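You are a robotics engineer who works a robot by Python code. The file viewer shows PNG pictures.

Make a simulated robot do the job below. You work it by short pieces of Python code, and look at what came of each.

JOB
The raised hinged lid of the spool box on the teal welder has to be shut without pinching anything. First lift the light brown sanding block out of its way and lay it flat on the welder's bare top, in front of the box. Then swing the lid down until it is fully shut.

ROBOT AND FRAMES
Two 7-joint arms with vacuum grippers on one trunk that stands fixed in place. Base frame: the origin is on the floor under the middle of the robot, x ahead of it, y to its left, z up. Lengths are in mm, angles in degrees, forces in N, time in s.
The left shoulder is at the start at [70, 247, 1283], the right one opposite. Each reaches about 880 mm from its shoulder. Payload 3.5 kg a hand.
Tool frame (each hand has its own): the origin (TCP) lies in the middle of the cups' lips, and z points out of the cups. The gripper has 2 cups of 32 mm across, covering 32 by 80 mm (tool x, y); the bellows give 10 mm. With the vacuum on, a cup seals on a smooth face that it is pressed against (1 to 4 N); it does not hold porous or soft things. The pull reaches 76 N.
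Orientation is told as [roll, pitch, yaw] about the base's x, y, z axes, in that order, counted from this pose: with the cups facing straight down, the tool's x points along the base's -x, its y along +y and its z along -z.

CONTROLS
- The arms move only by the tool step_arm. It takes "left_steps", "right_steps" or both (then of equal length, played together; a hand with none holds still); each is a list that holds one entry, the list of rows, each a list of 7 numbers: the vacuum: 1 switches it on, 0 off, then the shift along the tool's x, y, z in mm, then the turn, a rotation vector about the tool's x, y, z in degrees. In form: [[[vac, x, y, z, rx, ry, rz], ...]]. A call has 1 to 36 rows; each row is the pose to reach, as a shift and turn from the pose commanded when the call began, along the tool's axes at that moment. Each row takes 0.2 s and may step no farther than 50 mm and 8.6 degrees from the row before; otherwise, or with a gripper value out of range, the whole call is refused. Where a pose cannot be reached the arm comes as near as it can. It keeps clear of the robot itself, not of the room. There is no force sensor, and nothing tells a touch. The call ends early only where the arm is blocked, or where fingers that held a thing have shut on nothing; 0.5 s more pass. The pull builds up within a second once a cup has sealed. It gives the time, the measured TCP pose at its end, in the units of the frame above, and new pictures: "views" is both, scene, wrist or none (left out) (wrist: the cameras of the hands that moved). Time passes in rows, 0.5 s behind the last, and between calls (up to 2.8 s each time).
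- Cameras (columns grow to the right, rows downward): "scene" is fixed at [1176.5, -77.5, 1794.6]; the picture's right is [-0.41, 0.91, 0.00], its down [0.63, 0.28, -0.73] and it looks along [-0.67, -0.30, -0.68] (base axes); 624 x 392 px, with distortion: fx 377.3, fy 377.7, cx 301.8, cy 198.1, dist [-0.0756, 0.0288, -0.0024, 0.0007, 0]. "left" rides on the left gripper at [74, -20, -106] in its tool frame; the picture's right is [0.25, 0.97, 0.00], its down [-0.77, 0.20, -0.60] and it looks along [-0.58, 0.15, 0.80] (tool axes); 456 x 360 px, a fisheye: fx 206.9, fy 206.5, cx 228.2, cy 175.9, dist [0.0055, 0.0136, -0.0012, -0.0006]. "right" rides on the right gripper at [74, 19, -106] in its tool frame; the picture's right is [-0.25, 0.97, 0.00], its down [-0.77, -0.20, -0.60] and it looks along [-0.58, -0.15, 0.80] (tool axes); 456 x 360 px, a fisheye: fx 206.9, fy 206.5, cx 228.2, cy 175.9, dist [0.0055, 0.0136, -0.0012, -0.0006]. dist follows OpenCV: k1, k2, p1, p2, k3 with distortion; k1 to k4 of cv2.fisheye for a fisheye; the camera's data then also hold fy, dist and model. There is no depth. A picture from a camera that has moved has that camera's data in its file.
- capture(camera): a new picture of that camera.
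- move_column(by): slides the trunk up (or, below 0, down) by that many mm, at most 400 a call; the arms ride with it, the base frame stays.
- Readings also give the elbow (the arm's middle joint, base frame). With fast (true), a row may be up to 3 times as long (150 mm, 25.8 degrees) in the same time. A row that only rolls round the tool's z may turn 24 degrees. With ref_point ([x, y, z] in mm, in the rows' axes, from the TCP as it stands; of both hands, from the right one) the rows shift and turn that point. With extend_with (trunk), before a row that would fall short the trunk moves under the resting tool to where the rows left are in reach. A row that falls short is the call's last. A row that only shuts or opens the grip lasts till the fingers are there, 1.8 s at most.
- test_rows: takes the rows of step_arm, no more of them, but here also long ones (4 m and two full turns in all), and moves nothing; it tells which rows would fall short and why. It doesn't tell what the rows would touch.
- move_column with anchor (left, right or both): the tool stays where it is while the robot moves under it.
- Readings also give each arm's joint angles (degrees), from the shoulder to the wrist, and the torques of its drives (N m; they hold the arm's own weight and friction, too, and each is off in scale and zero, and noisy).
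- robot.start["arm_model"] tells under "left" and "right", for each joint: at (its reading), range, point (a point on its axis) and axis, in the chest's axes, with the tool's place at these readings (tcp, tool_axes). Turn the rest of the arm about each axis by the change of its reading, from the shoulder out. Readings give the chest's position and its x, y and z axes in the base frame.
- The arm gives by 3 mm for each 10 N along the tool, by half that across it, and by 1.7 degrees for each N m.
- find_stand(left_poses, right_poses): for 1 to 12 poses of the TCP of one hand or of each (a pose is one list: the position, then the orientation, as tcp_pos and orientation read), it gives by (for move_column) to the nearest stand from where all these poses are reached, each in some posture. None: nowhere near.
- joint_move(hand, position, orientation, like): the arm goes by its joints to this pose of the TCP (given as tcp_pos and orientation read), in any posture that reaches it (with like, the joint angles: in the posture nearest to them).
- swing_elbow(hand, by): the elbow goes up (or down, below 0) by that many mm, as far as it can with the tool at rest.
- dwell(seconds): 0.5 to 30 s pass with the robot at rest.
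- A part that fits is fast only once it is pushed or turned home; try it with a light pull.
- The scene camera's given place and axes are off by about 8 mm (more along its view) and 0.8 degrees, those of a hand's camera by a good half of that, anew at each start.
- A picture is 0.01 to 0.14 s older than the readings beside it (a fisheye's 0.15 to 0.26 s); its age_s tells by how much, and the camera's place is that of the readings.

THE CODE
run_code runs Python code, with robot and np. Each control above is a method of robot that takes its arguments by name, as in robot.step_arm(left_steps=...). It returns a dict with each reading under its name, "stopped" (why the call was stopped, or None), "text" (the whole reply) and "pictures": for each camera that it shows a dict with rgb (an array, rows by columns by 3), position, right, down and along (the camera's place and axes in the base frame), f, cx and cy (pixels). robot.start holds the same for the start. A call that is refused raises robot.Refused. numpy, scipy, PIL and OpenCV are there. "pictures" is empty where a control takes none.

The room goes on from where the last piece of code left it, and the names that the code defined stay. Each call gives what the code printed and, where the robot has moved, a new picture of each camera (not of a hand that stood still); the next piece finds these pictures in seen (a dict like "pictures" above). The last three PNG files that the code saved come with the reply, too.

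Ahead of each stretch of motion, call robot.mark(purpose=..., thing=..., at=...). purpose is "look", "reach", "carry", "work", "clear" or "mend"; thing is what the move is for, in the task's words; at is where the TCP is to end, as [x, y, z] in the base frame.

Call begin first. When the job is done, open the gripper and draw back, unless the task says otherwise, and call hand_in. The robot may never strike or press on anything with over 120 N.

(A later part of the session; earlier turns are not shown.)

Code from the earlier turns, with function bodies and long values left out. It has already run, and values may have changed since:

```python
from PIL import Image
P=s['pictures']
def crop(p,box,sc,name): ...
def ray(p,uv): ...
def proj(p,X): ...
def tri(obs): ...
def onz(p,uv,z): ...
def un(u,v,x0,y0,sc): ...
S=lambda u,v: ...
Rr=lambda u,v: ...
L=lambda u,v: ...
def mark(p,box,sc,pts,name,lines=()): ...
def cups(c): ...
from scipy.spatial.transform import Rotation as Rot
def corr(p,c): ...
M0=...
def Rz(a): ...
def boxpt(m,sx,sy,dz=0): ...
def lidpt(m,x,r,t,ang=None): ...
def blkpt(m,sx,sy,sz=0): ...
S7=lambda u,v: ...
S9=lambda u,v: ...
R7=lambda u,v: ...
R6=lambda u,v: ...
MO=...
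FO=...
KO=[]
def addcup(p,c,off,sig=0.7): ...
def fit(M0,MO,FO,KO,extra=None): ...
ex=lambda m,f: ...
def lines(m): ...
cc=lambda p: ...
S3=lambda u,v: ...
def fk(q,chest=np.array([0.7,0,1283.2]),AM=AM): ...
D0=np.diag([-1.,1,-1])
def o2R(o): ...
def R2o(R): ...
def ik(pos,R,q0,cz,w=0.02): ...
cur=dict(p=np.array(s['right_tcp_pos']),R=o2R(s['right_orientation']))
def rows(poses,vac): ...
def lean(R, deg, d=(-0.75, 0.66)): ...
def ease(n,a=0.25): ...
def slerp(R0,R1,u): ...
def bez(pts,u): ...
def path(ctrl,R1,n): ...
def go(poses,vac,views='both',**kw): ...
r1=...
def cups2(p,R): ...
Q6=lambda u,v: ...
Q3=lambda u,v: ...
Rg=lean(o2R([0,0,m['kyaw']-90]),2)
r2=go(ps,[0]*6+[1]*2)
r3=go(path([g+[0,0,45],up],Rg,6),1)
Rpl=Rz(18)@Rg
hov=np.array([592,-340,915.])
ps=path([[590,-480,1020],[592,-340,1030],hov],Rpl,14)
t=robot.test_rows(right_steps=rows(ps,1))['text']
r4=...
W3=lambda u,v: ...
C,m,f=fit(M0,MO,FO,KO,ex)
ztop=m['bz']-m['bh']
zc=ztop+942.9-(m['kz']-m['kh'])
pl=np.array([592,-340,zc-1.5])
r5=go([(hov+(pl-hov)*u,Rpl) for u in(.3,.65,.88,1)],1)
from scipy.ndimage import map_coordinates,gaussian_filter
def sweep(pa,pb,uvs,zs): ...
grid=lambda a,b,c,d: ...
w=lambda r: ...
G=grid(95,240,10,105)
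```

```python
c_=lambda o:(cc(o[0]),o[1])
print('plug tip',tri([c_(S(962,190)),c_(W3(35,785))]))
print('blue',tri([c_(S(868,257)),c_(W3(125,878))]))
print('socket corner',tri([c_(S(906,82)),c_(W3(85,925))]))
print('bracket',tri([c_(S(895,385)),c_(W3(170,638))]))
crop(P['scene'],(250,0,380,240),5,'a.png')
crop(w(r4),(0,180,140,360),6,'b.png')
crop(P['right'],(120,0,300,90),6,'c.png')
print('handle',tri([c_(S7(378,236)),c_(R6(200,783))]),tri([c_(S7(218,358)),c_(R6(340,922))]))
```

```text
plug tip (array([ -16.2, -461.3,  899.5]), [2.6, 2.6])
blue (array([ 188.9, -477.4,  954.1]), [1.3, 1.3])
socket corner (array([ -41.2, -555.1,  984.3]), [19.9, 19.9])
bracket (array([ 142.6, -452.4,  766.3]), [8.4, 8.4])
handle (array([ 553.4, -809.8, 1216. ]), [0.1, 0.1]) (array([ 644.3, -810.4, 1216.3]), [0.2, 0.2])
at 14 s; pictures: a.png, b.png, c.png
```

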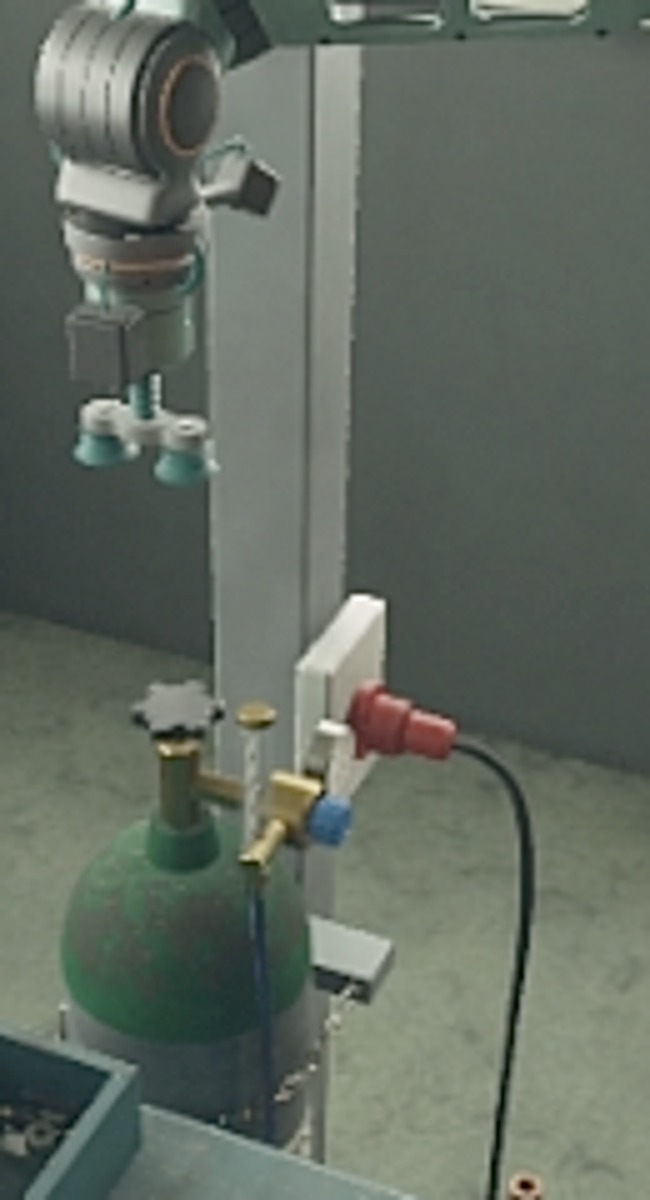

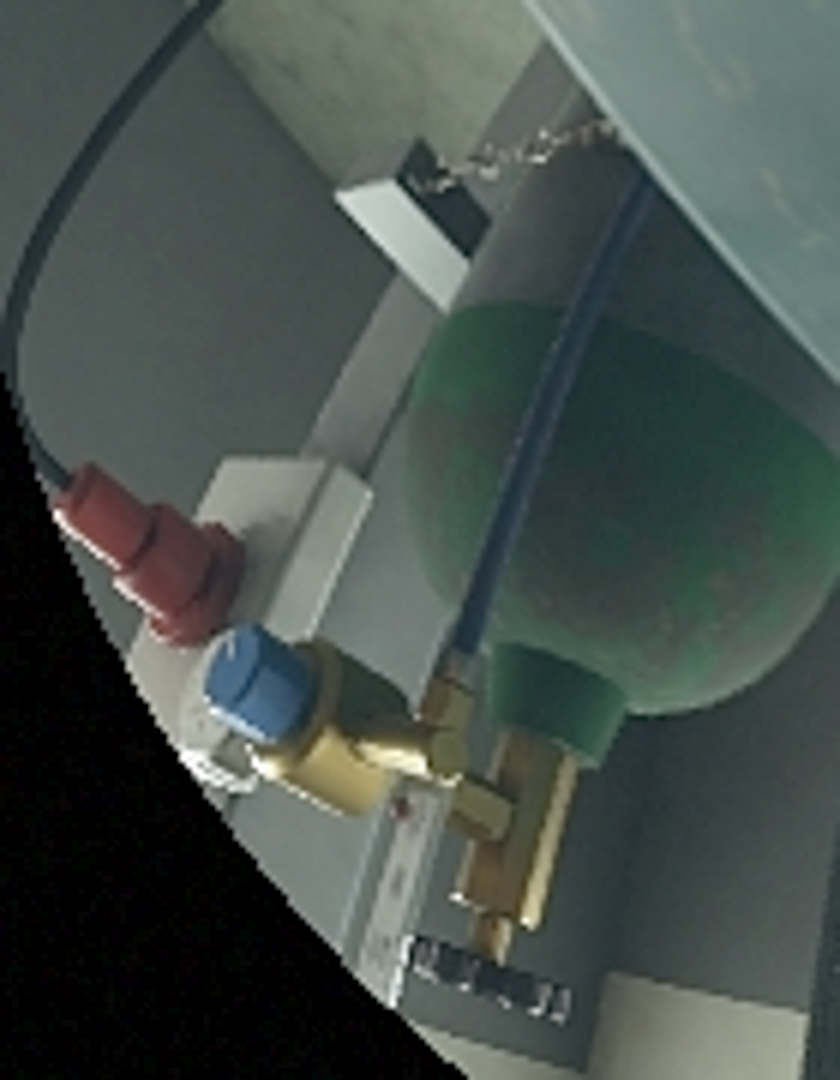

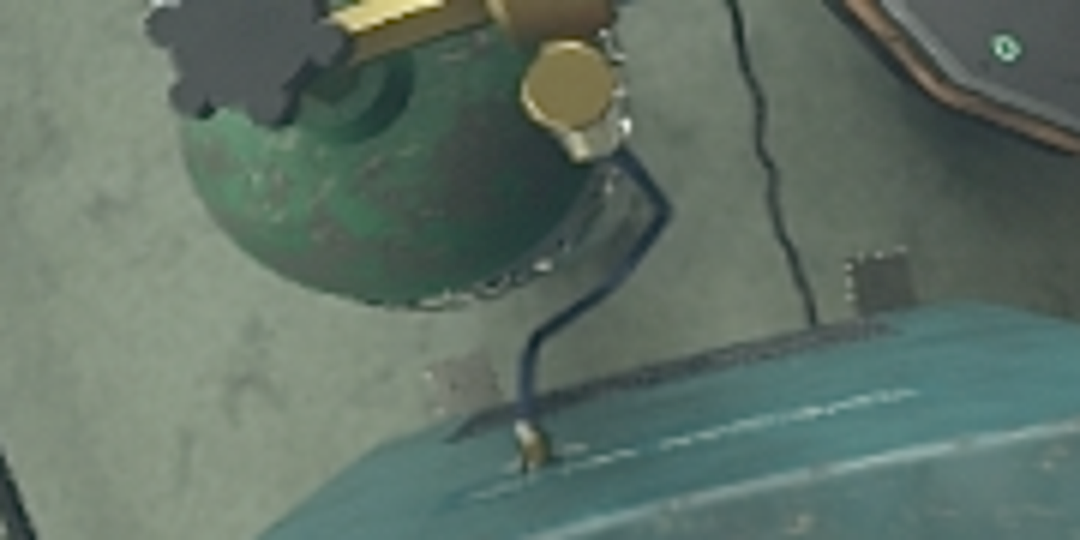

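```python
robot.mark(purpose='clear',thing='light brown sanding block',at=[592,-340,1038])
r6=go([(pl,Rpl)],0,views='none')
if r6['right_joint torques'][0]>5:
    r7=robot.move_column(by=150);print(r7['text'])
    cur['p']=np.array(r7['right_tcp_pos']);cur['R']=o2R(r7['right_orientation'])
```

```text
{'stopped': None, 'clock': 15.1, 'right_tcp_pos': [588.9, -339.7, 887.0], 'right_orientation': [1.8, -0.7, -90.5], 'right_joint angles': [122.6, -0.2, -18.4, 90.3, -17.4, -30.5, 90.0], 'right_joint torques': [20.43, -1.09, -2.23, -4.04, -0.14, -0.2, 0.16], 'right_elbow': [387.6, -250.9, 1332.1], 'chest position': [0.2, 1.4, 1163.6]}
clock: 17.5
left_tcp_pos: [459.4, -10.0, 1465.5]
left_orientation: [0.0, 0.1, 0.1]
left_joint angles: [165.3, -9.7, 37.9, 75.7, 26.2, -86.4, 12.8]
left_joint torques: [13.25, 7.6, -0.33, -8.26, -0.16, -0.09, -0.09]
left_elbow: [183.2, 167.7, 1643.9]
right_tcp_pos: [592.0, -340.0, 1035.4]
right_orientation: [1.8, -0.7, -90.5]
right_joint angles: [122.5, -0.1, -18.2, 90.2, -17.2, -30.5, 89.9]
right_joint torques: [21.79, -1.57, -2.73, -3.88, -0.16, -0.23, 0.21]
right_elbow: [385.3, -257.4, 1478.9]
trunk travel left (down, up): [-809.0, 31.0]
chest position: [0.9, 0.5, 1312.7]
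chest axes: [[1.0, 0.0, -0.0006], [0.0, 1.0, 0.0002], [0.0006, -0.0002, 1.0]]
at 18 s; pictures: scene, right, left
```

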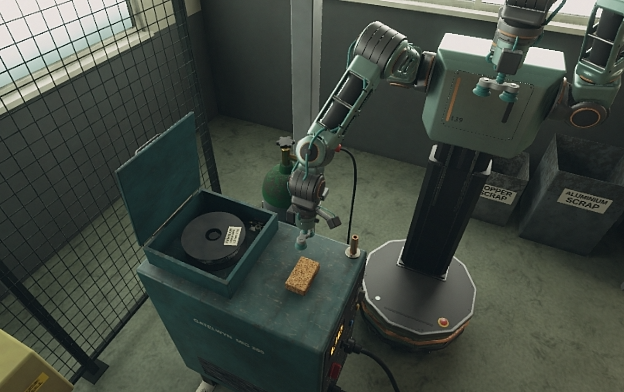

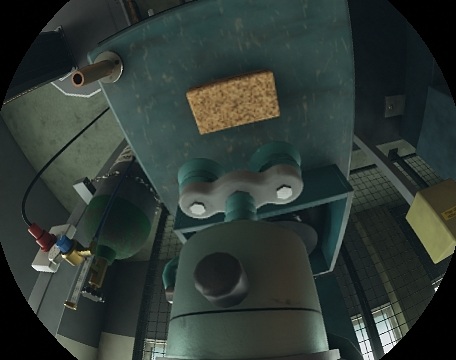

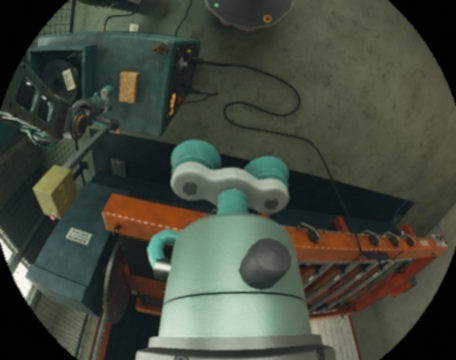

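```python
H=np.array([0,-803.4,938.3]);TO=5.5;TH0=82.6
er=lambda th:np.array([0,np.cos(np.radians(th)),np.sin(np.radians(th))]);nn=lambda th:np.array([0,-np.sin(np.radians(th)),np.cos(np.radians(th))])
def Rt_(roll,pitch): return Rot.from_euler('x',roll,degrees=True).as_matrix()@Rot.from_euler('y',pitch,degrees=True).as_matrix()@D0
t_=np.linspace(0,2*np.pi,24,endpoint=False)
ring=lambda r,z,y=0:np.c_[r*np.cos(t_),r*np.sin(t_)+y,z+0*t_]
LIP=np.vstack([ring(16,0,24),ring(16,0,-24)])
BAR=np.vstack([ring(13,z,y) for z in(-15,-27) for y in(-24,0,24)])
BODY=np.vstack([ring(30,z) for z in(-48,-70,-90)]+[ring(36,z) for z in(-100,-120)]+[ring(54,z) for z in(-150,-190,-225)]+[np.array([[x,y,z] for x in(-50,-25) for y in(-17,17) for z in(-48,-95)]),np.array([[x,y,z] for x in(58,95) for y in(0,40) for z in(-92,-130)])])
from scipy.interpolate import PchipInterpolator as PI
rollf=PI([-5,0,10,20,35,50,65,83,95],[-5,0,10,19,26,22,12,0,0]);pitf=PI([-5,0,20,30,55,83,95],[0,0,0,-1,-12,-22,-22])
def lidpose(th,gap=0,rc=272):
    R=Rt_(float(rollf(th)),float(pitf(th)));Lp=LIP@R.T
    tip=R@np.array([0,40,0])
    p=H+np.array([488,0,0])+er(th)*(rc-tip@er(th))+nn(th)*(TO+gap-(Lp@nn(th)).min())
    return p,R
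def clear(p,R,th,pts):
    X=p+pts@R.T-H;c=np.c_[X[:,0],X@er(th),X@nn(th)]
    d=lambda lo,hi:np.linalg.norm(np.maximum(0,np.maximum(np.array(lo)-c,c-np.array(hi))),axis=1).min()
    return round(min(d([449,0,TO-9],[753,306,TO]),d([548,270,TO],[652,281,TO+42])),0)
pp,Rp=lidpose(TH0,18)
from scipy.interpolate import CubicSpline
from scipy.spatial.transform import RotationSpline
def spl(keys,n,a=0.25):
    ps=np.array([k[0] for k in keys],float);d=np.r_[0,np.cumsum(np.linalg.norm(np.diff(ps,axis=0),axis=1)**0.7)];d/=d[-1]
    cs=CubicSpline(d,ps,bc_type='natural');rs=RotationSpline(d,Rot.from_matrix([k[1] for k in keys]))
    return [(cs(u),rs(min(u,1)).as_matrix()) for u in ease(n,a)]
keys=[(cur['p'],cur['R']),([515,-610,1235],Rz(-35)@Rt_(-6,-14)),([484,-775,1292],Rz(-6)@Rt_(-7,-22)),([482,-832,1262],Rt_(-4,-23)),(pp,Rp)]
reach=spl(keys,24,0.18)
q=np.array(r7['right_joint angles']);pv=(cur['p'],cur['R'])
for p,R in reach:
    q,e1,e2=ik(p,R,q,1312.7);el=fk(q,np.array([.7,0,1312.7]))[2][3]
    print(p,round(np.linalg.norm(p-pv[0])),round(np.degrees(Rot.from_matrix(R@pv[1].T).magnitude()),1),[float(clear(p,R,TH0,x)) for x in(LIP,BAR,BODY)],q,round(e1,1),el);pv=(p,R)
arc=[]
for th in(82.6,75,65,55,45,35,25,15,5,0):
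    p,R=lidpose(th);arc.append((p,R));q,e1,e2=ik(p,R,q,1312.7);el=fk(q,np.array([.7,0,1312.7]))[2][3]
    print(th,p,[float(clear(p,R,th,x)) for x in(LIP,BAR,BODY)],q,round(e1,1),el)
print(robot.test_rows(right_steps=rows(reach+arc,0))['text'])
```

```text
[ 590.9 -343.5 1038.2] 5 0.7 [424.0, 424.0, 366.0] [122.8   0.1 -18.7  90.3 -17.5 -30.7  89. ] 0.0 [ 386.7 -256.9 1481.7]
[ 587.8 -353.9 1046.6] 14 2.2 [411.0, 412.0, 357.0] [123.8   0.1 -20.2  91.  -18.2 -31.   86.2] 0.0 [ 383.7 -257.9 1487.2]
[ 582.5 -371.3 1060.6] 23 3.8 [391.0, 392.0, 343.0] [125.3   0.2 -22.7  91.9 -19.4 -31.7  81.4] 0.0 [ 378.7 -259.5 1495.8]
[ 575.1 -395.7 1080.1] 32 5.3 [362.0, 363.0, 321.0] [127.2   0.3 -26.4  92.9 -21.  -32.6  74.6] 0.0 [ 371.9 -262.  1506.5]
[ 566.  -425.8 1103.9] 39 6.5 [327.0, 329.0, 293.0] [129.2   0.5 -30.9  93.5 -23.  -33.9  66.2] 0.0 [ 364.2 -265.5 1517.8]
[ 557.1 -455.9 1127.3] 39 6.5 [291.0, 294.0, 264.0] [130.9   0.9 -35.5  93.7 -25.  -35.   57.7] 0.0 [ 357.1 -269.9 1527.2]
[ 548.3 -486.  1150.2] 39 6.5 [256.0, 259.0, 233.0] [132.2   1.5 -40.   93.3 -26.9 -36.   49.2] 0.0 [ 350.6 -275.6 1534.9]
[ 539.8 -516.2 1172.3] 38 6.5 [221.0, 225.0, 203.0] [133.4   2.4 -44.4  92.4 -29.  -36.6  40.8] 0.0 [ 344.5 -283.2 1541.2]
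[ 531.5 -546.4 1193.6] 38 6.5 [186.0, 190.0, 176.0] [134.4   3.8 -48.6  91.1 -31.1 -37.   32.6] 0.0 [ 338.6 -293.2 1546.4]
[ 523.4 -576.7 1214. ] 37 6.4 [152.0, 157.0, 153.0] [135.3   5.6 -52.6  89.3 -33.4 -37.2  24.6] 0.0 [ 332.2 -306.1 1550.6]
[ 515.7 -607.  1233.2] 37 6.4 [119.0, 125.0, 134.0] [136.3   8.1 -56.2  86.8 -35.9 -37.1  16.9] 0.0 [ 324.8 -322.5 1554. ]
[ 508.4 -637.3 1251. ] 36 6.4 [88.0, 98.0, 120.0] [137.4  11.3 -59.3  83.6 -38.5 -37.1   9.6] 0.0 [ 315.7 -342.7 1556.2]
[ 501.7 -667.5 1266.7] 35 6.3 [64.0, 77.0, 107.0] [138.6  15.3 -61.8  79.5 -41.3 -37.3   3.1] 0.0 [ 304.6 -366.9 1556.3]
[ 495.6 -697.4 1279.5] 33 5.9 [50.0, 65.0, 97.0] [139.9  20.  -63.4  74.3 -44.1 -38.2  -2.5] 0.0 [ 291.3 -395.  1553.2]
[ 490.4 -726.6 1288.4] 31 5.4 [46.0, 62.0, 91.0] [141.1  25.7 -63.8  67.6 -46.7 -40.   -7. ] 0.0 [ 275.9 -426.5 1545.3]
[ 486.3 -755.1 1292.5] 29 4.8 [47.0, 61.0, 87.0] [142.   32.3 -62.5  59.4 -48.8 -43.3 -10.3] 0.0 [ 258.6 -460.7 1530.3]
[ 483.3 -782.5 1291. ] 28 3.9 [41.0, 56.0, 81.0] [142.2  40.1 -58.4  49.3 -49.4 -48.8 -13.1] 0.0 [ 240.3 -496.7 1505.6]
[ 481.7 -807.4 1283.4] 26 3.0 [33.0, 48.0, 76.0] [140.9  48.5 -49.5  38.1 -46.5 -57.4 -17.4] 0.0 [ 224.4 -529.7 1470. ]
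[ 481.5 -826.2 1270.3] 23 2.2 [29.0, 42.0, 69.0] [136.5  55.1 -36.7  28.7 -38.4 -66.2 -25.7] 0.0 [ 218.7 -550.1 1432.9]
[ 482.9 -835.2 1252.3] 20 1.7 [27.0, 35.0, 60.0] [130.7  58.3 -25.9  23.3 -29.7 -71.3 -33.9] 0.0 [ 222.2 -557.7 1406.4]
[ 484.8 -835.7 1235.1] 17 1.4 [25.0, 29.0, 49.0] [127.1  59.3 -21.   21.9 -25.9 -72.4 -37. ] 0.0 [ 225.7 -559.5 1393.8]
[ 486.6 -833.8 1221.8] 13 1.1 [21.0, 26.0, 40.0] [125.2  59.7 -19.   22.2 -24.7 -72.3 -37.9] 0.0 [ 227.6 -560.  1387.8]
[ 487.6 -832.2 1213.8] 8 0.6 [19.0, 24.0, 36.0] [124.2  59.9 -18.   22.5 -24.2 -72.  -38.1] 0.0 [ 228.5 -560.3 1384.7]
[ 488.  -831.7 1211.1] 3 0.2 [18.0, 23.0, 35.0] [123.9  59.9 -17.6  22.6 -24.  -71.9 -38.3] 0.0 [ 228.8 -560.4 1383.6]
82.6 [ 488.  -813.8 1208.7] [0.0, 5.0, 17.0] [133.8  56.  -30.9  36.  -28.4 -63.5 -34.7] 0.0 [ 223.8 -551.4 1423. ]
75 [ 488.  -778.2 1199.9] [0.0, 7.0, 24.0] [139.1  51.9 -36.4  47.5 -29.7 -59.8 -32.6] 0.0 [ 224.1 -539.  1452.3]
65 [ 488.  -732.8 1178.9] [0.0, 11.0, 35.0] [139.2  51.4 -33.3  52.6 -29.5 -64.  -29.5] 0.0 [ 227.1 -536.2 1454.8]
55 [ 488.  -690.  1151.3] [0.0, 14.0, 29.0] [137.   51.6 -28.9  56.5 -29.2 -67.4 -27.2] 0.0 [ 233.8 -535.7 1448.1]
45 [ 488.  -651.7 1118.5] [0.0, 15.0, 23.0] [132.8  50.8 -25.1  60.  -28.9 -68.5 -25.9] 0.0 [ 247.6 -531.8 1438.7]
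35 [ 488.  -619.7 1081.3] [0.0, 15.0, 21.0] [127.2  49.2 -21.9  62.4 -28.7 -67.6 -25.5] 0.0 [ 266.9 -524.5 1425.6]
25 [ 488.  -596.2 1043.1] [0.0, 15.0, 22.0] [123.7  44.1 -24.   68.7 -27.4 -58.8 -26.9] 0.0 [ 292.5 -504.  1426.9]
15 [ 488.  -580.7 1003.7] [0.0, 15.0, 24.0] [120.3  37.7 -26.2  75.5 -24.2 -46.4 -28.6] 0.0 [ 321.3 -475.9 1427.2]
5 [ 488.  -572.8  964. ] [0.0, 15.0, 24.0] [115.8  31.  -26.8  81.  -19.  -33.2 -28.7] 0.0 [ 351.8 -442.5 1418. ]
0 [ 488.  -571.4  943.8] [0.0, 15.0, 24.0] [112.9  28.  -26.5  82.6 -16.1 -27.2 -27.8] 0.0 [ 365.9 -426.4 1407.6]
every row is in reach
at 18 s; pictures: scene
```

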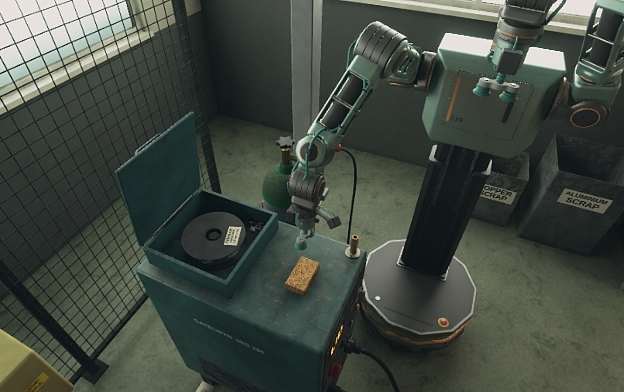

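```python
o_,d_=ray(cc(P['scene']),(312.5,80));print('post edge',o_+d_*(-560-o_[1])/d_[1])
pitf=PI([-5,0,20,30,55,83,95],[0,0,0,-1,-13,-26,-26])
pp,Rp=lidpose(TH0,16)
keys=[(cur['p'],cur['R']),([515,-610,1235],Rz(-35)@Rt_(-6,-16)),([484,-775,1292],Rz(-6)@Rt_(-7,-24)),([482,-830,1262],Rt_(-4,-26)),(pp,Rp)]
reach=spl(keys,21,0.18)
t=robot.test_rows(right_steps=rows(reach,0))['text'];print(t)
robot.mark(purpose='reach',thing='hinged lid of the spool box',at=[float(a) for a in pp])
if 'every row' in t:
    r8=go(reach,0)
    def lidlines(th):
        c=lambda x,r,t:H+np.array([x,0,0])+er(th)*r+nn(th)*t
        Ls=[]
        for t in(TO,TO-8.5):
            q=[c(449.5,0,t),c(752,0,t),c(752,304,t),c(449.5,304,t)];Ls+=[(q[i],q[(i+1)%4]) for i in range(4)]
        return Ls
    mark(cc(w(r8)),(0,0,456,360),3,[],'a.png',lidlines(TH0))
    mark(cc(r8['pictures']['scene']),(100,30,330,300),4,[],'b.png',lidlines(TH0))
```

```text
post edge [  44.  -560.  1197.7]
every row is in reach
{'stopped': None, 'clock': 22.2, 'right_tcp_pos': [488.4, -831.7, 1214.1], 'right_orientation': [-0.5, -25.9, 0.3], 'right_joint angles': [127.9, 60.5, -23.7, 25.7, -34.1, -66.3, -30.9], 'right_joint torques': [12.48, -14.09, 1.18, -6.77, -0.46, 0.12, 0.23], 'right_elbow': [220.5, -564.0, 1391.9], 'chest position': [0.9, -0.1, 1311.2]}
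at 22 s; pictures: scene, right, a.png, b.png
```

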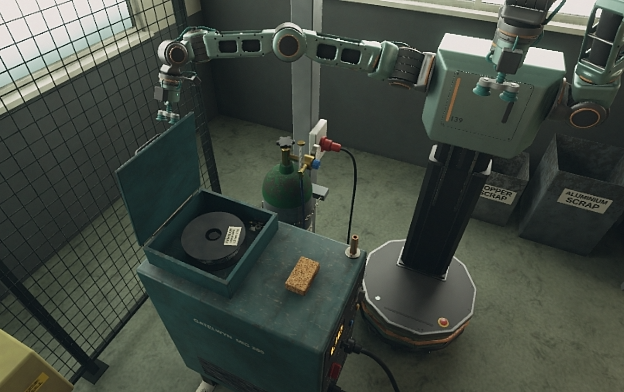

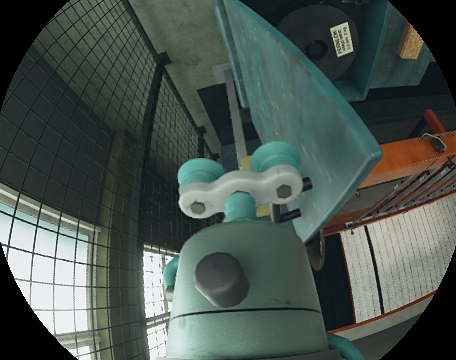

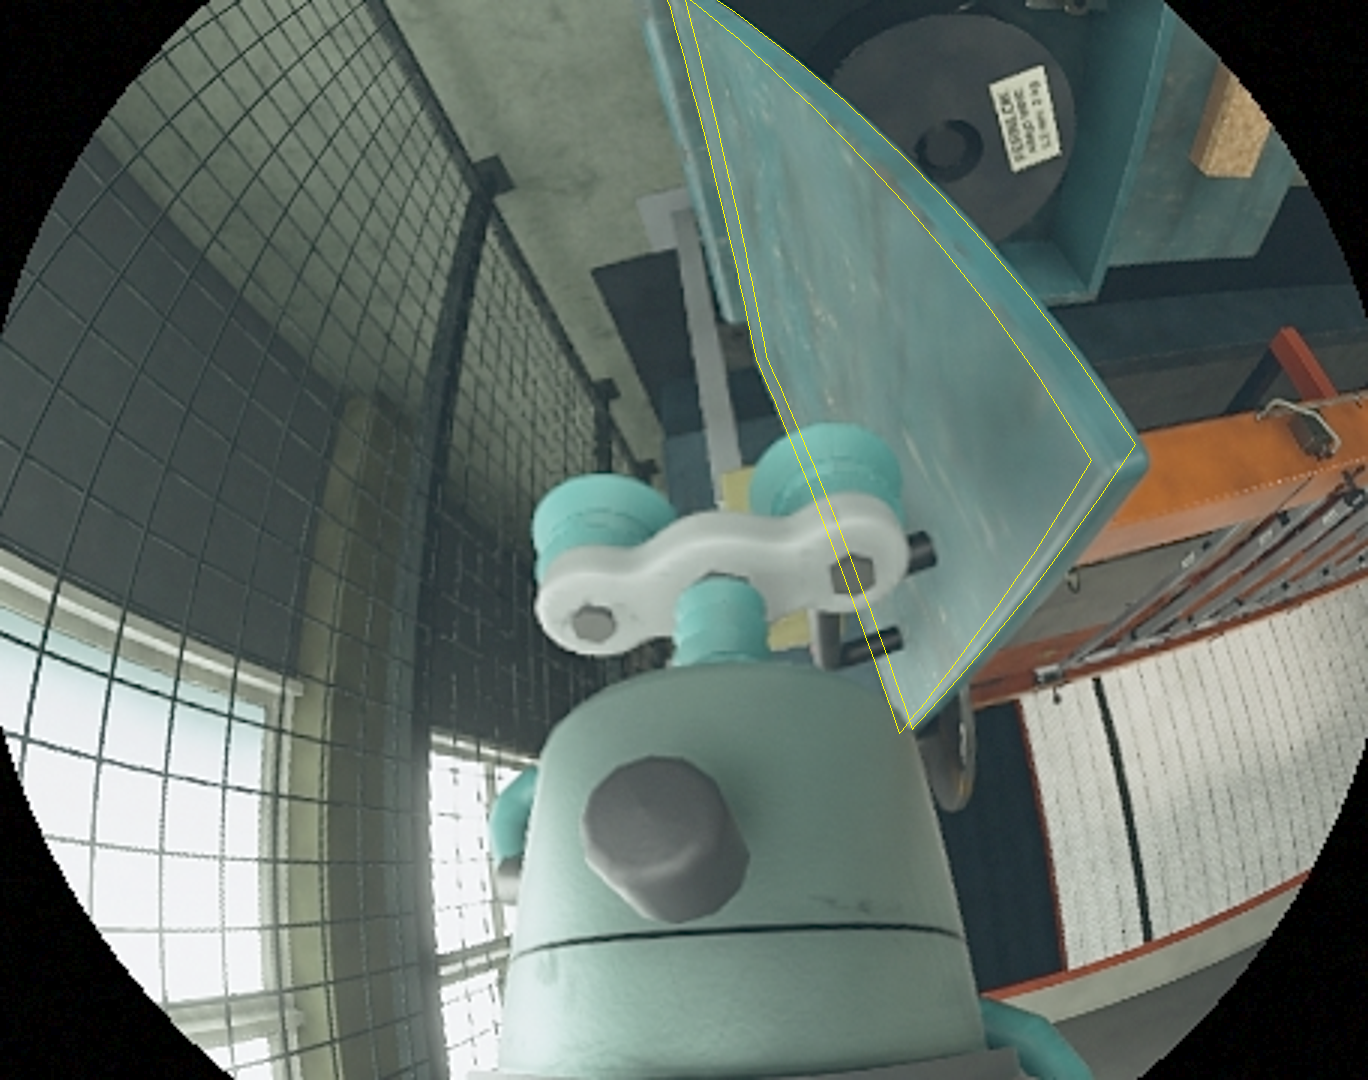

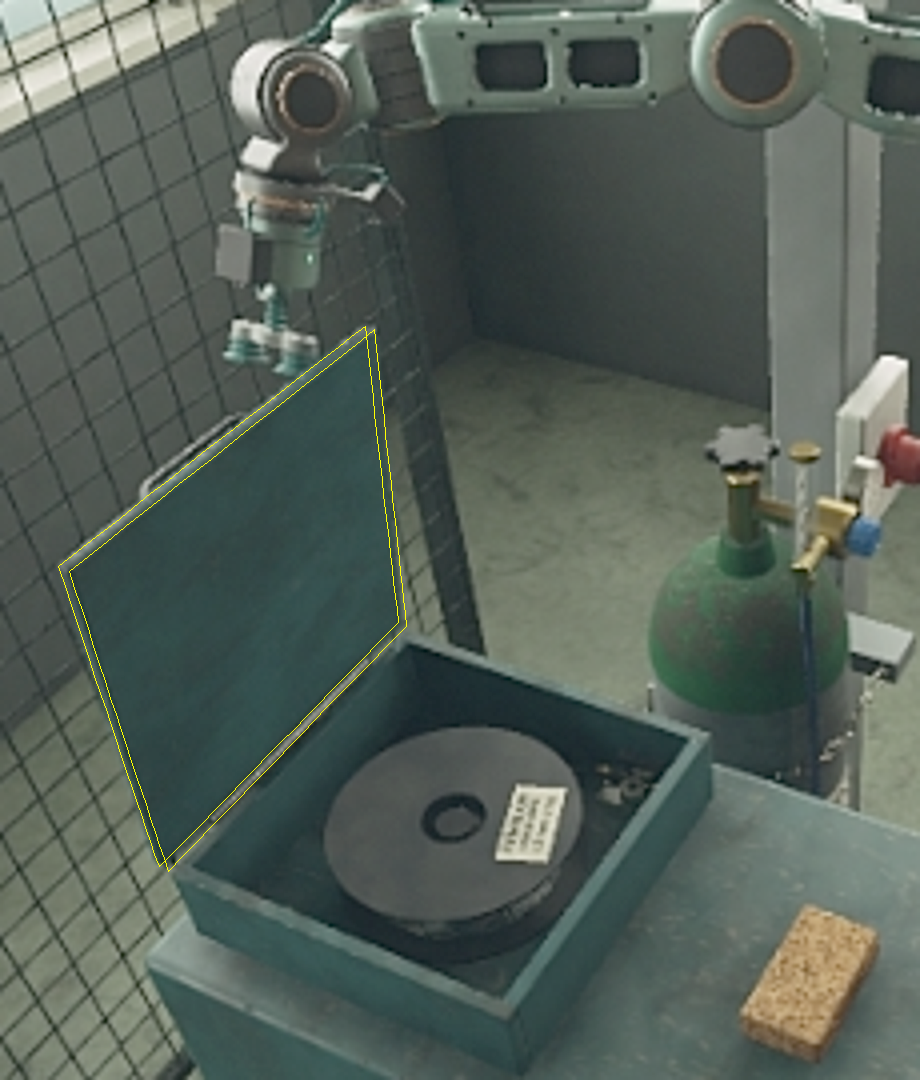

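```python
ths=86+(6-86)*ease(26,0.2)
arc=[lidpose(min(t,TH0),max(0,(t-TH0))*16/3.4) for t in ths]
t=robot.test_rows(right_steps=rows(arc,0))['text'];print(t)
robot.mark(purpose='work',thing='hinged lid of the spool box',at=[float(a) for a in lidpose(0)[0]])
if 'every row' in t:
    r9=go(arc,0)
    mark(cc(w(r9)),(0,0,456,360),3,[],'a.png',lidlines(6))
    mark(cc(r9['pictures']['scene']),(125,130,325,320),6,[],'b.png',lidlines(6))
    crop(r9['pictures']['scene'],(125,130,325,320),6,'c.png')
```

```text
every row is in reach
{'stopped': None, 'clock': 27.7, 'right_tcp_pos': [486.6, -574.1, 970.0], 'right_orientation': [5.8, 0.2, 0.2], 'right_joint angles': [111.0, 25.1, -38.3, 78.8, -37.8, -30.7, -17.6], 'right_joint torques': [17.84, -4.41, -3.98, -3.13, -0.21, -0.17, 0.12], 'right_elbow': [371.4, -416.9, 1401.4], 'chest position': [-1.3, -1.9, 1312.8]}
at 28 s; pictures: scene, right, a.png, b.png, c.png
```

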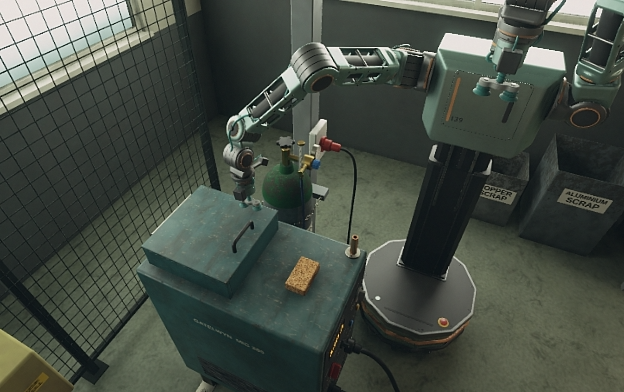

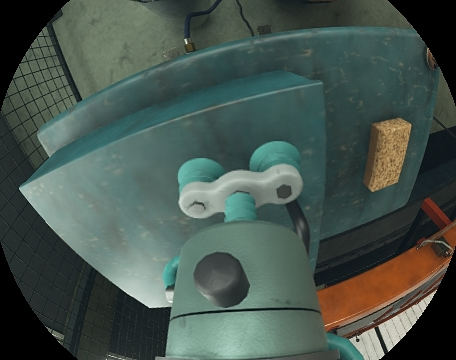

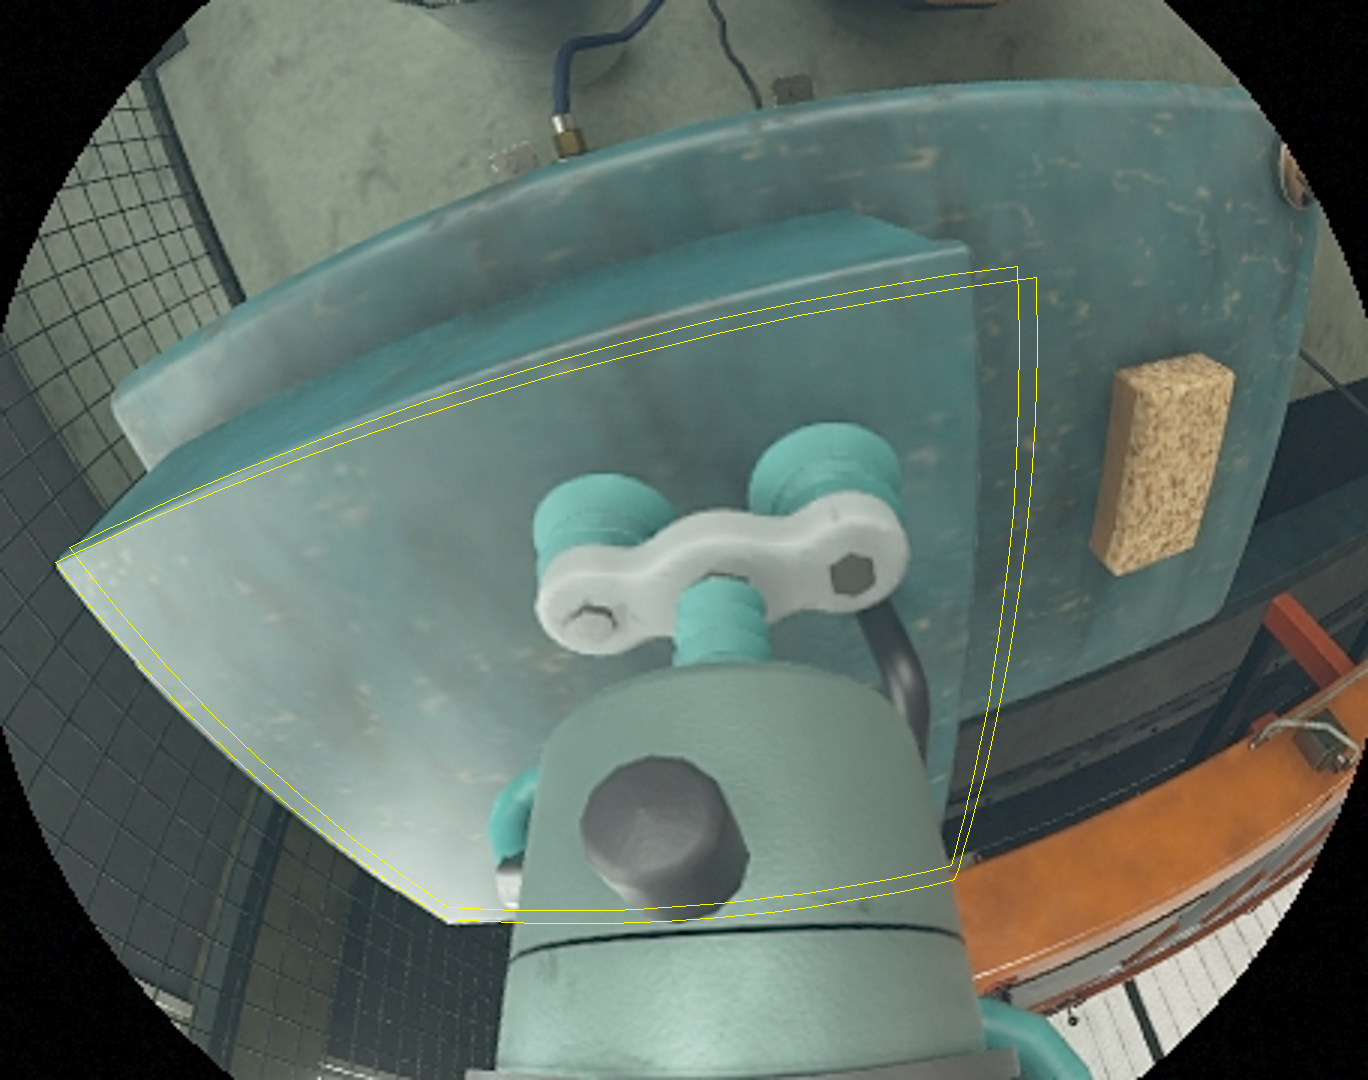

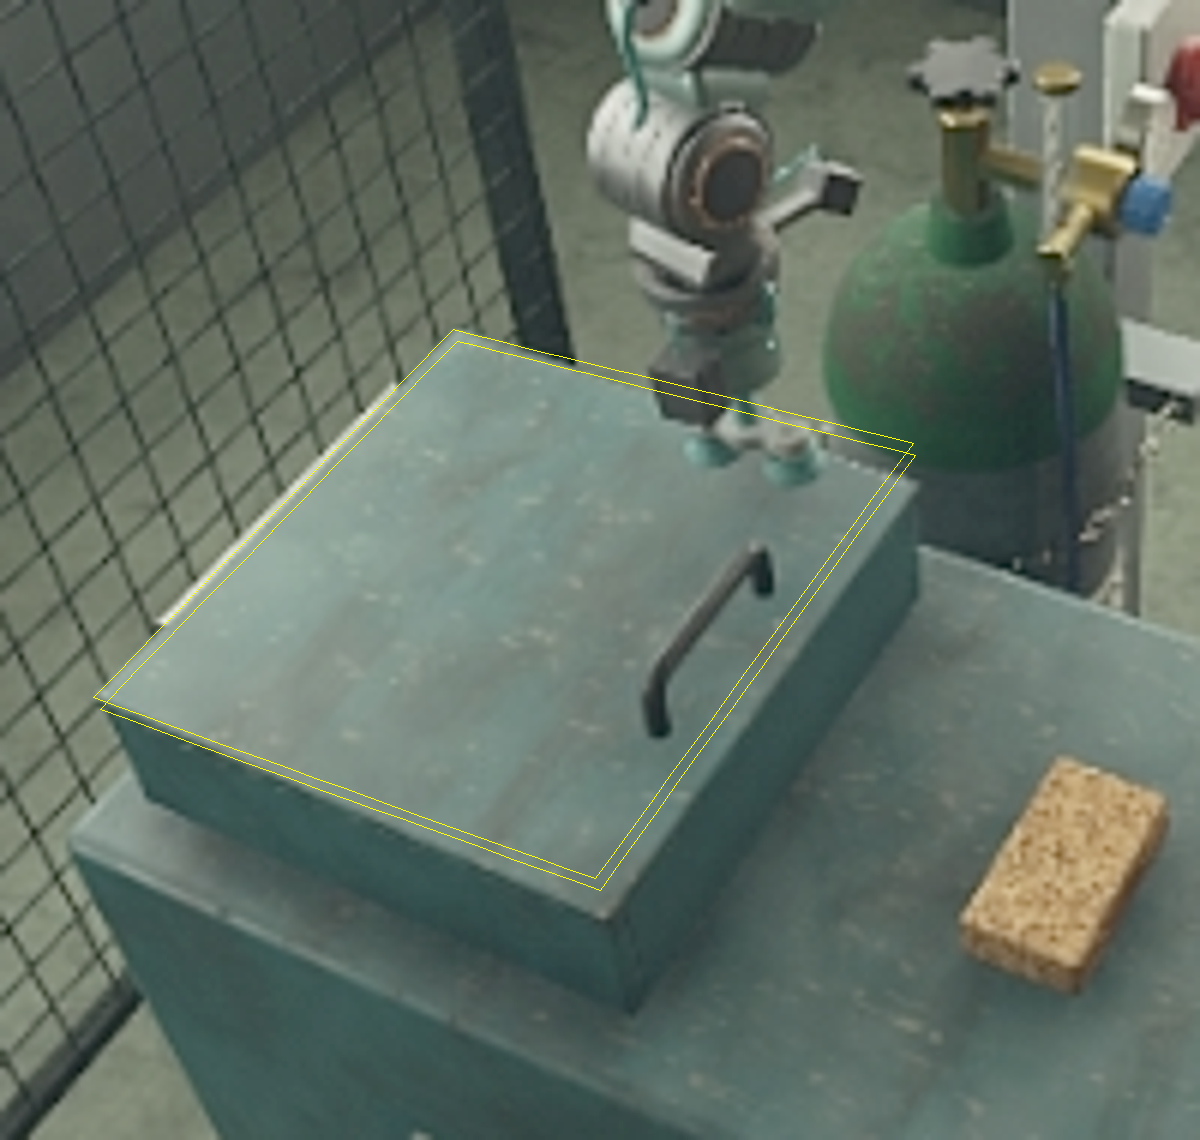

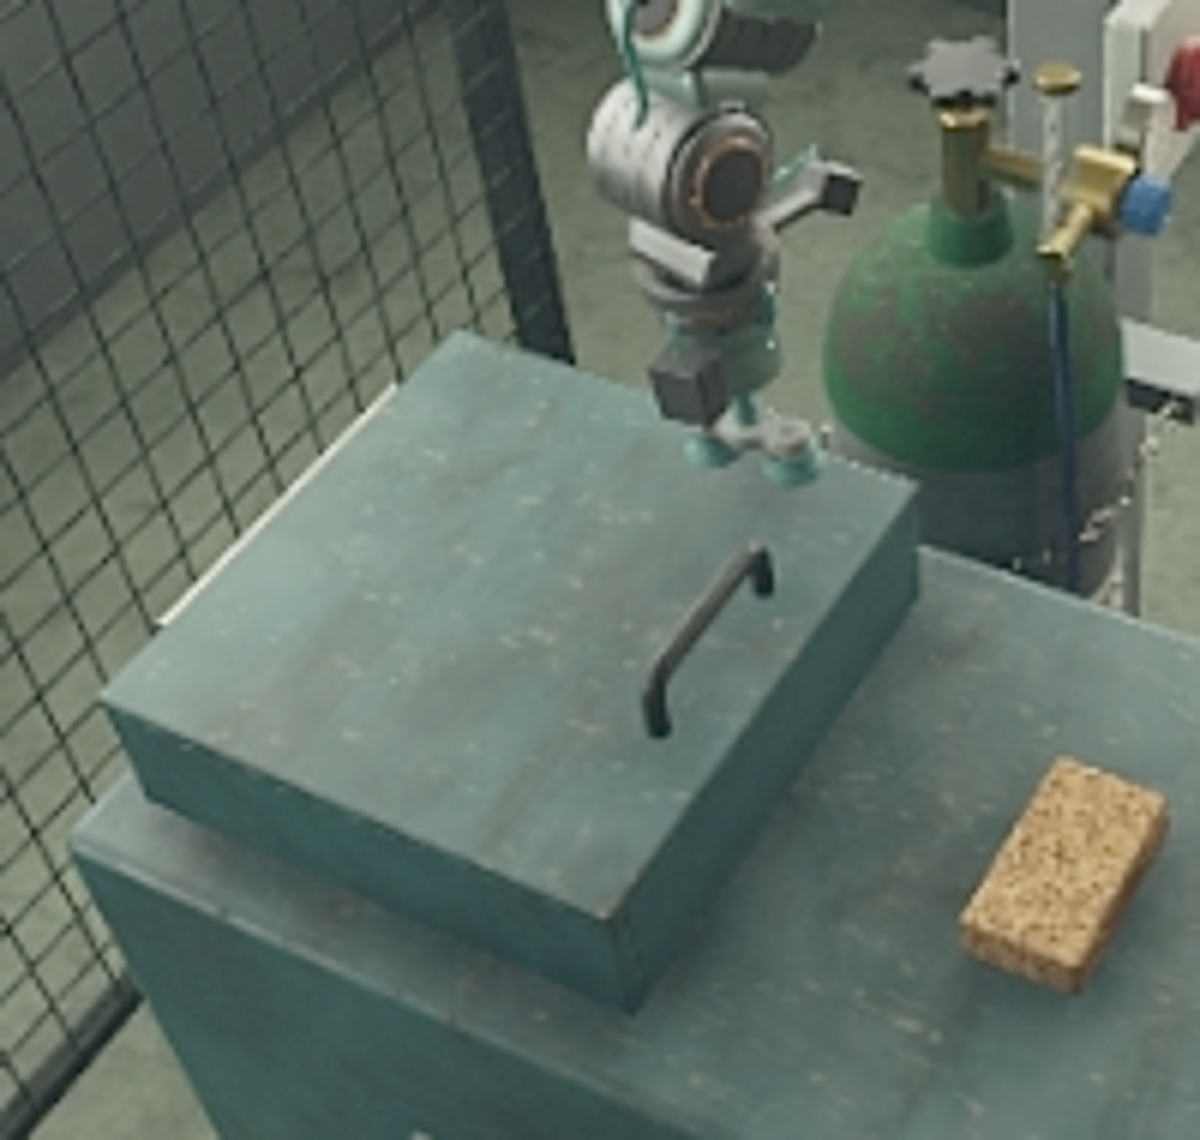

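```python
sc9=cc(r9['pictures']['scene']);w9=cc(w(r9))
a=lambda u,v:(sc9,un(u,v,125,130,6));b=lambda u,v:(w9,un(u,v,0,0,3))
print('front near',tri([a(918,484),b(968,246)]));print('hinge near',tri([a(458,331),b(56,564)]));print('hinge far',tri([a(98,700),b(448,923)]))
for G in(grid(60,160,170,230),grid(180,310,125,140),grid(90,150,220,260)):
    print(onz(w9,G.mean(0),943),sweep(w(r9),r9['pictures']['scene'],G,np.arange(925,965,.5)))
mark(w9,(0,40,400,330),3,[],'a.png',lidlines(0));mark(sc9,(125,170,325,320),6,[],'b.png',lidlines(0))
print('block',[onz(sc9,un(u,v,125,130,6),886) for u,v in[(1060,757),(1168,795),(1080,965),(960,920)]])
```

```text
front near (array([ 449.7, -500.2,  945.5]), [0.2, 0.2])
hinge near (array([ 449.9, -799.9,  945.6]), [0.9, 0.9])
hinge far (array([ 752.5, -801. ,  945.8]), [1.7, 1.7])
[ 498.7 -693.9  943. ] (np.float64(944.5), np.float64(0.43))
[ 474.9 -562.8  943. ] (np.float64(961.5), np.float64(0.28))
[ 552.7 -720.3  943. ] (np.float64(947.0), np.float64(0.6))
block [array([ 542., -374.,  886.]), array([ 541.1, -314.7,  886. ]), array([ 649.9, -313.6,  886. ]), array([ 651.1, -376.2,  886. ])]
at 28 s; pictures: a.png, b.png
```

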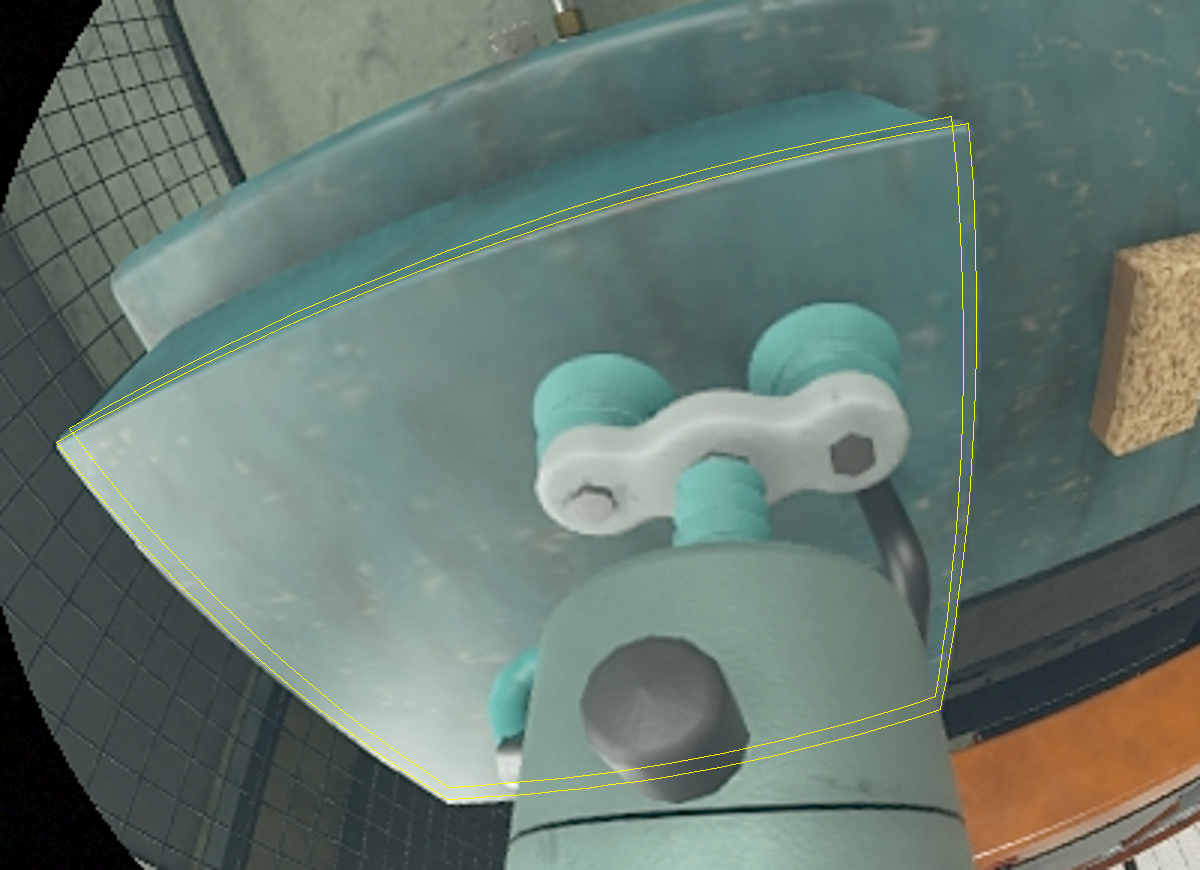

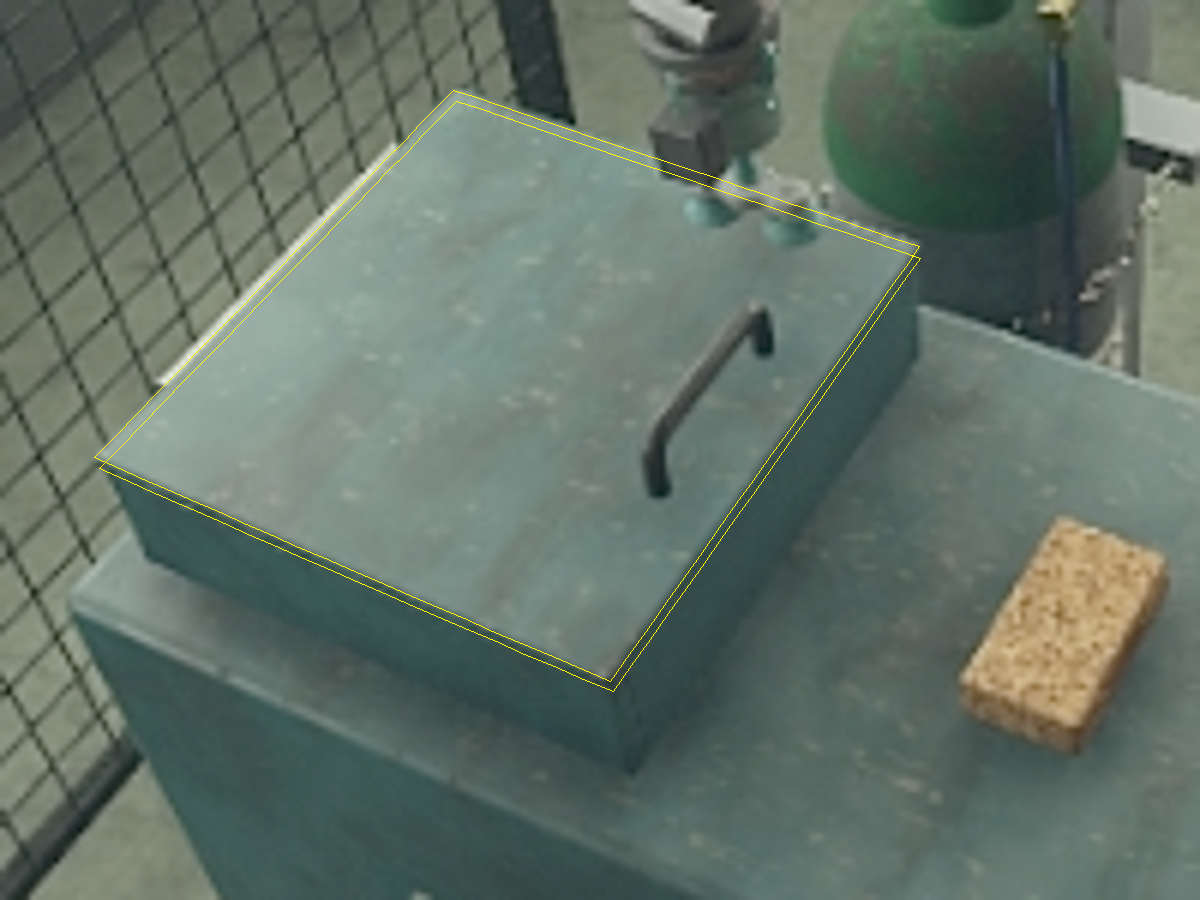

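```python
end=[440,-540,1120]
robot.mark(purpose='clear',thing='hinged lid of the spool box',at=end)
r10=go(path([cur['p']+[0,0,70],end],Rt_(0,0),7),0)
crop(r10['pictures']['scene'],(110,110,390,392),4,'a.png')
```

```text
{'stopped': None, 'clock': 29.6, 'right_tcp_pos': [440.2, -540.1, 1120.9], 'right_orientation': [-0.2, 0.1, 0.2], 'right_joint angles': [131.5, 8.5, -53.3, 103.1, -39.1, -31.3, -22.5], 'right_joint torques': [16.05, -5.58, -4.51, -3.72, -0.1, -0.28, 0.21], 'right_elbow': [342.2, -321.5, 1530.9], 'chest position': [0.9, -0.7, 1313.7]}
at 30 s; pictures: scene, right, a.png
```

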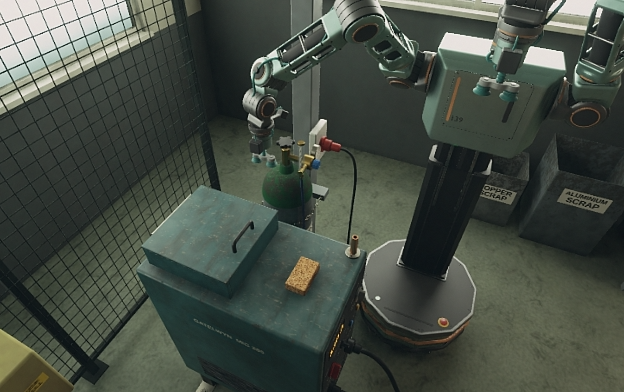

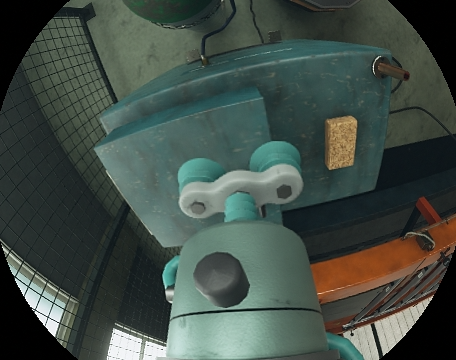

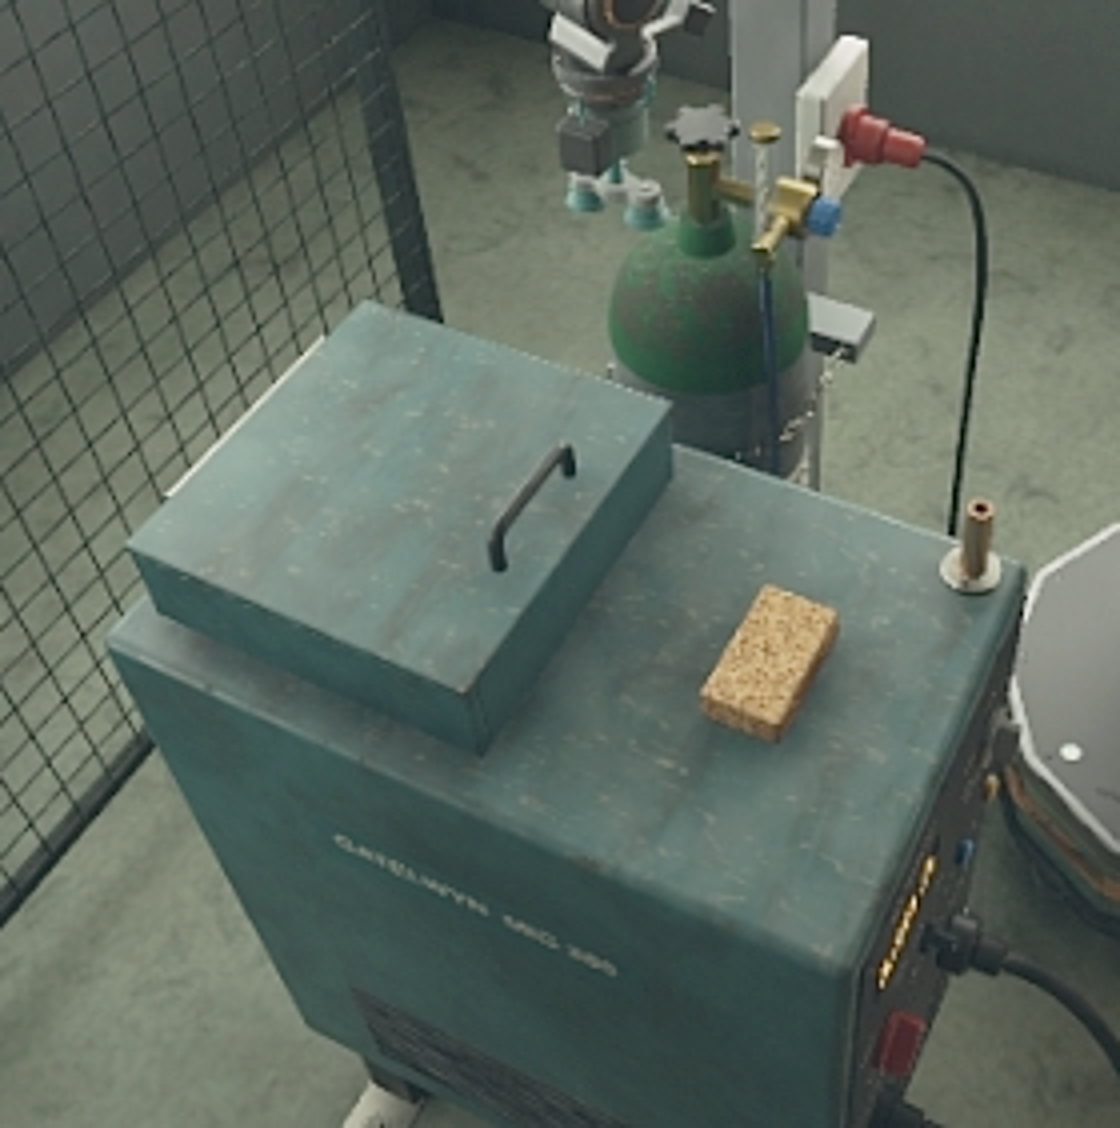

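Request:
hand_in()

```text
Handed in.
```

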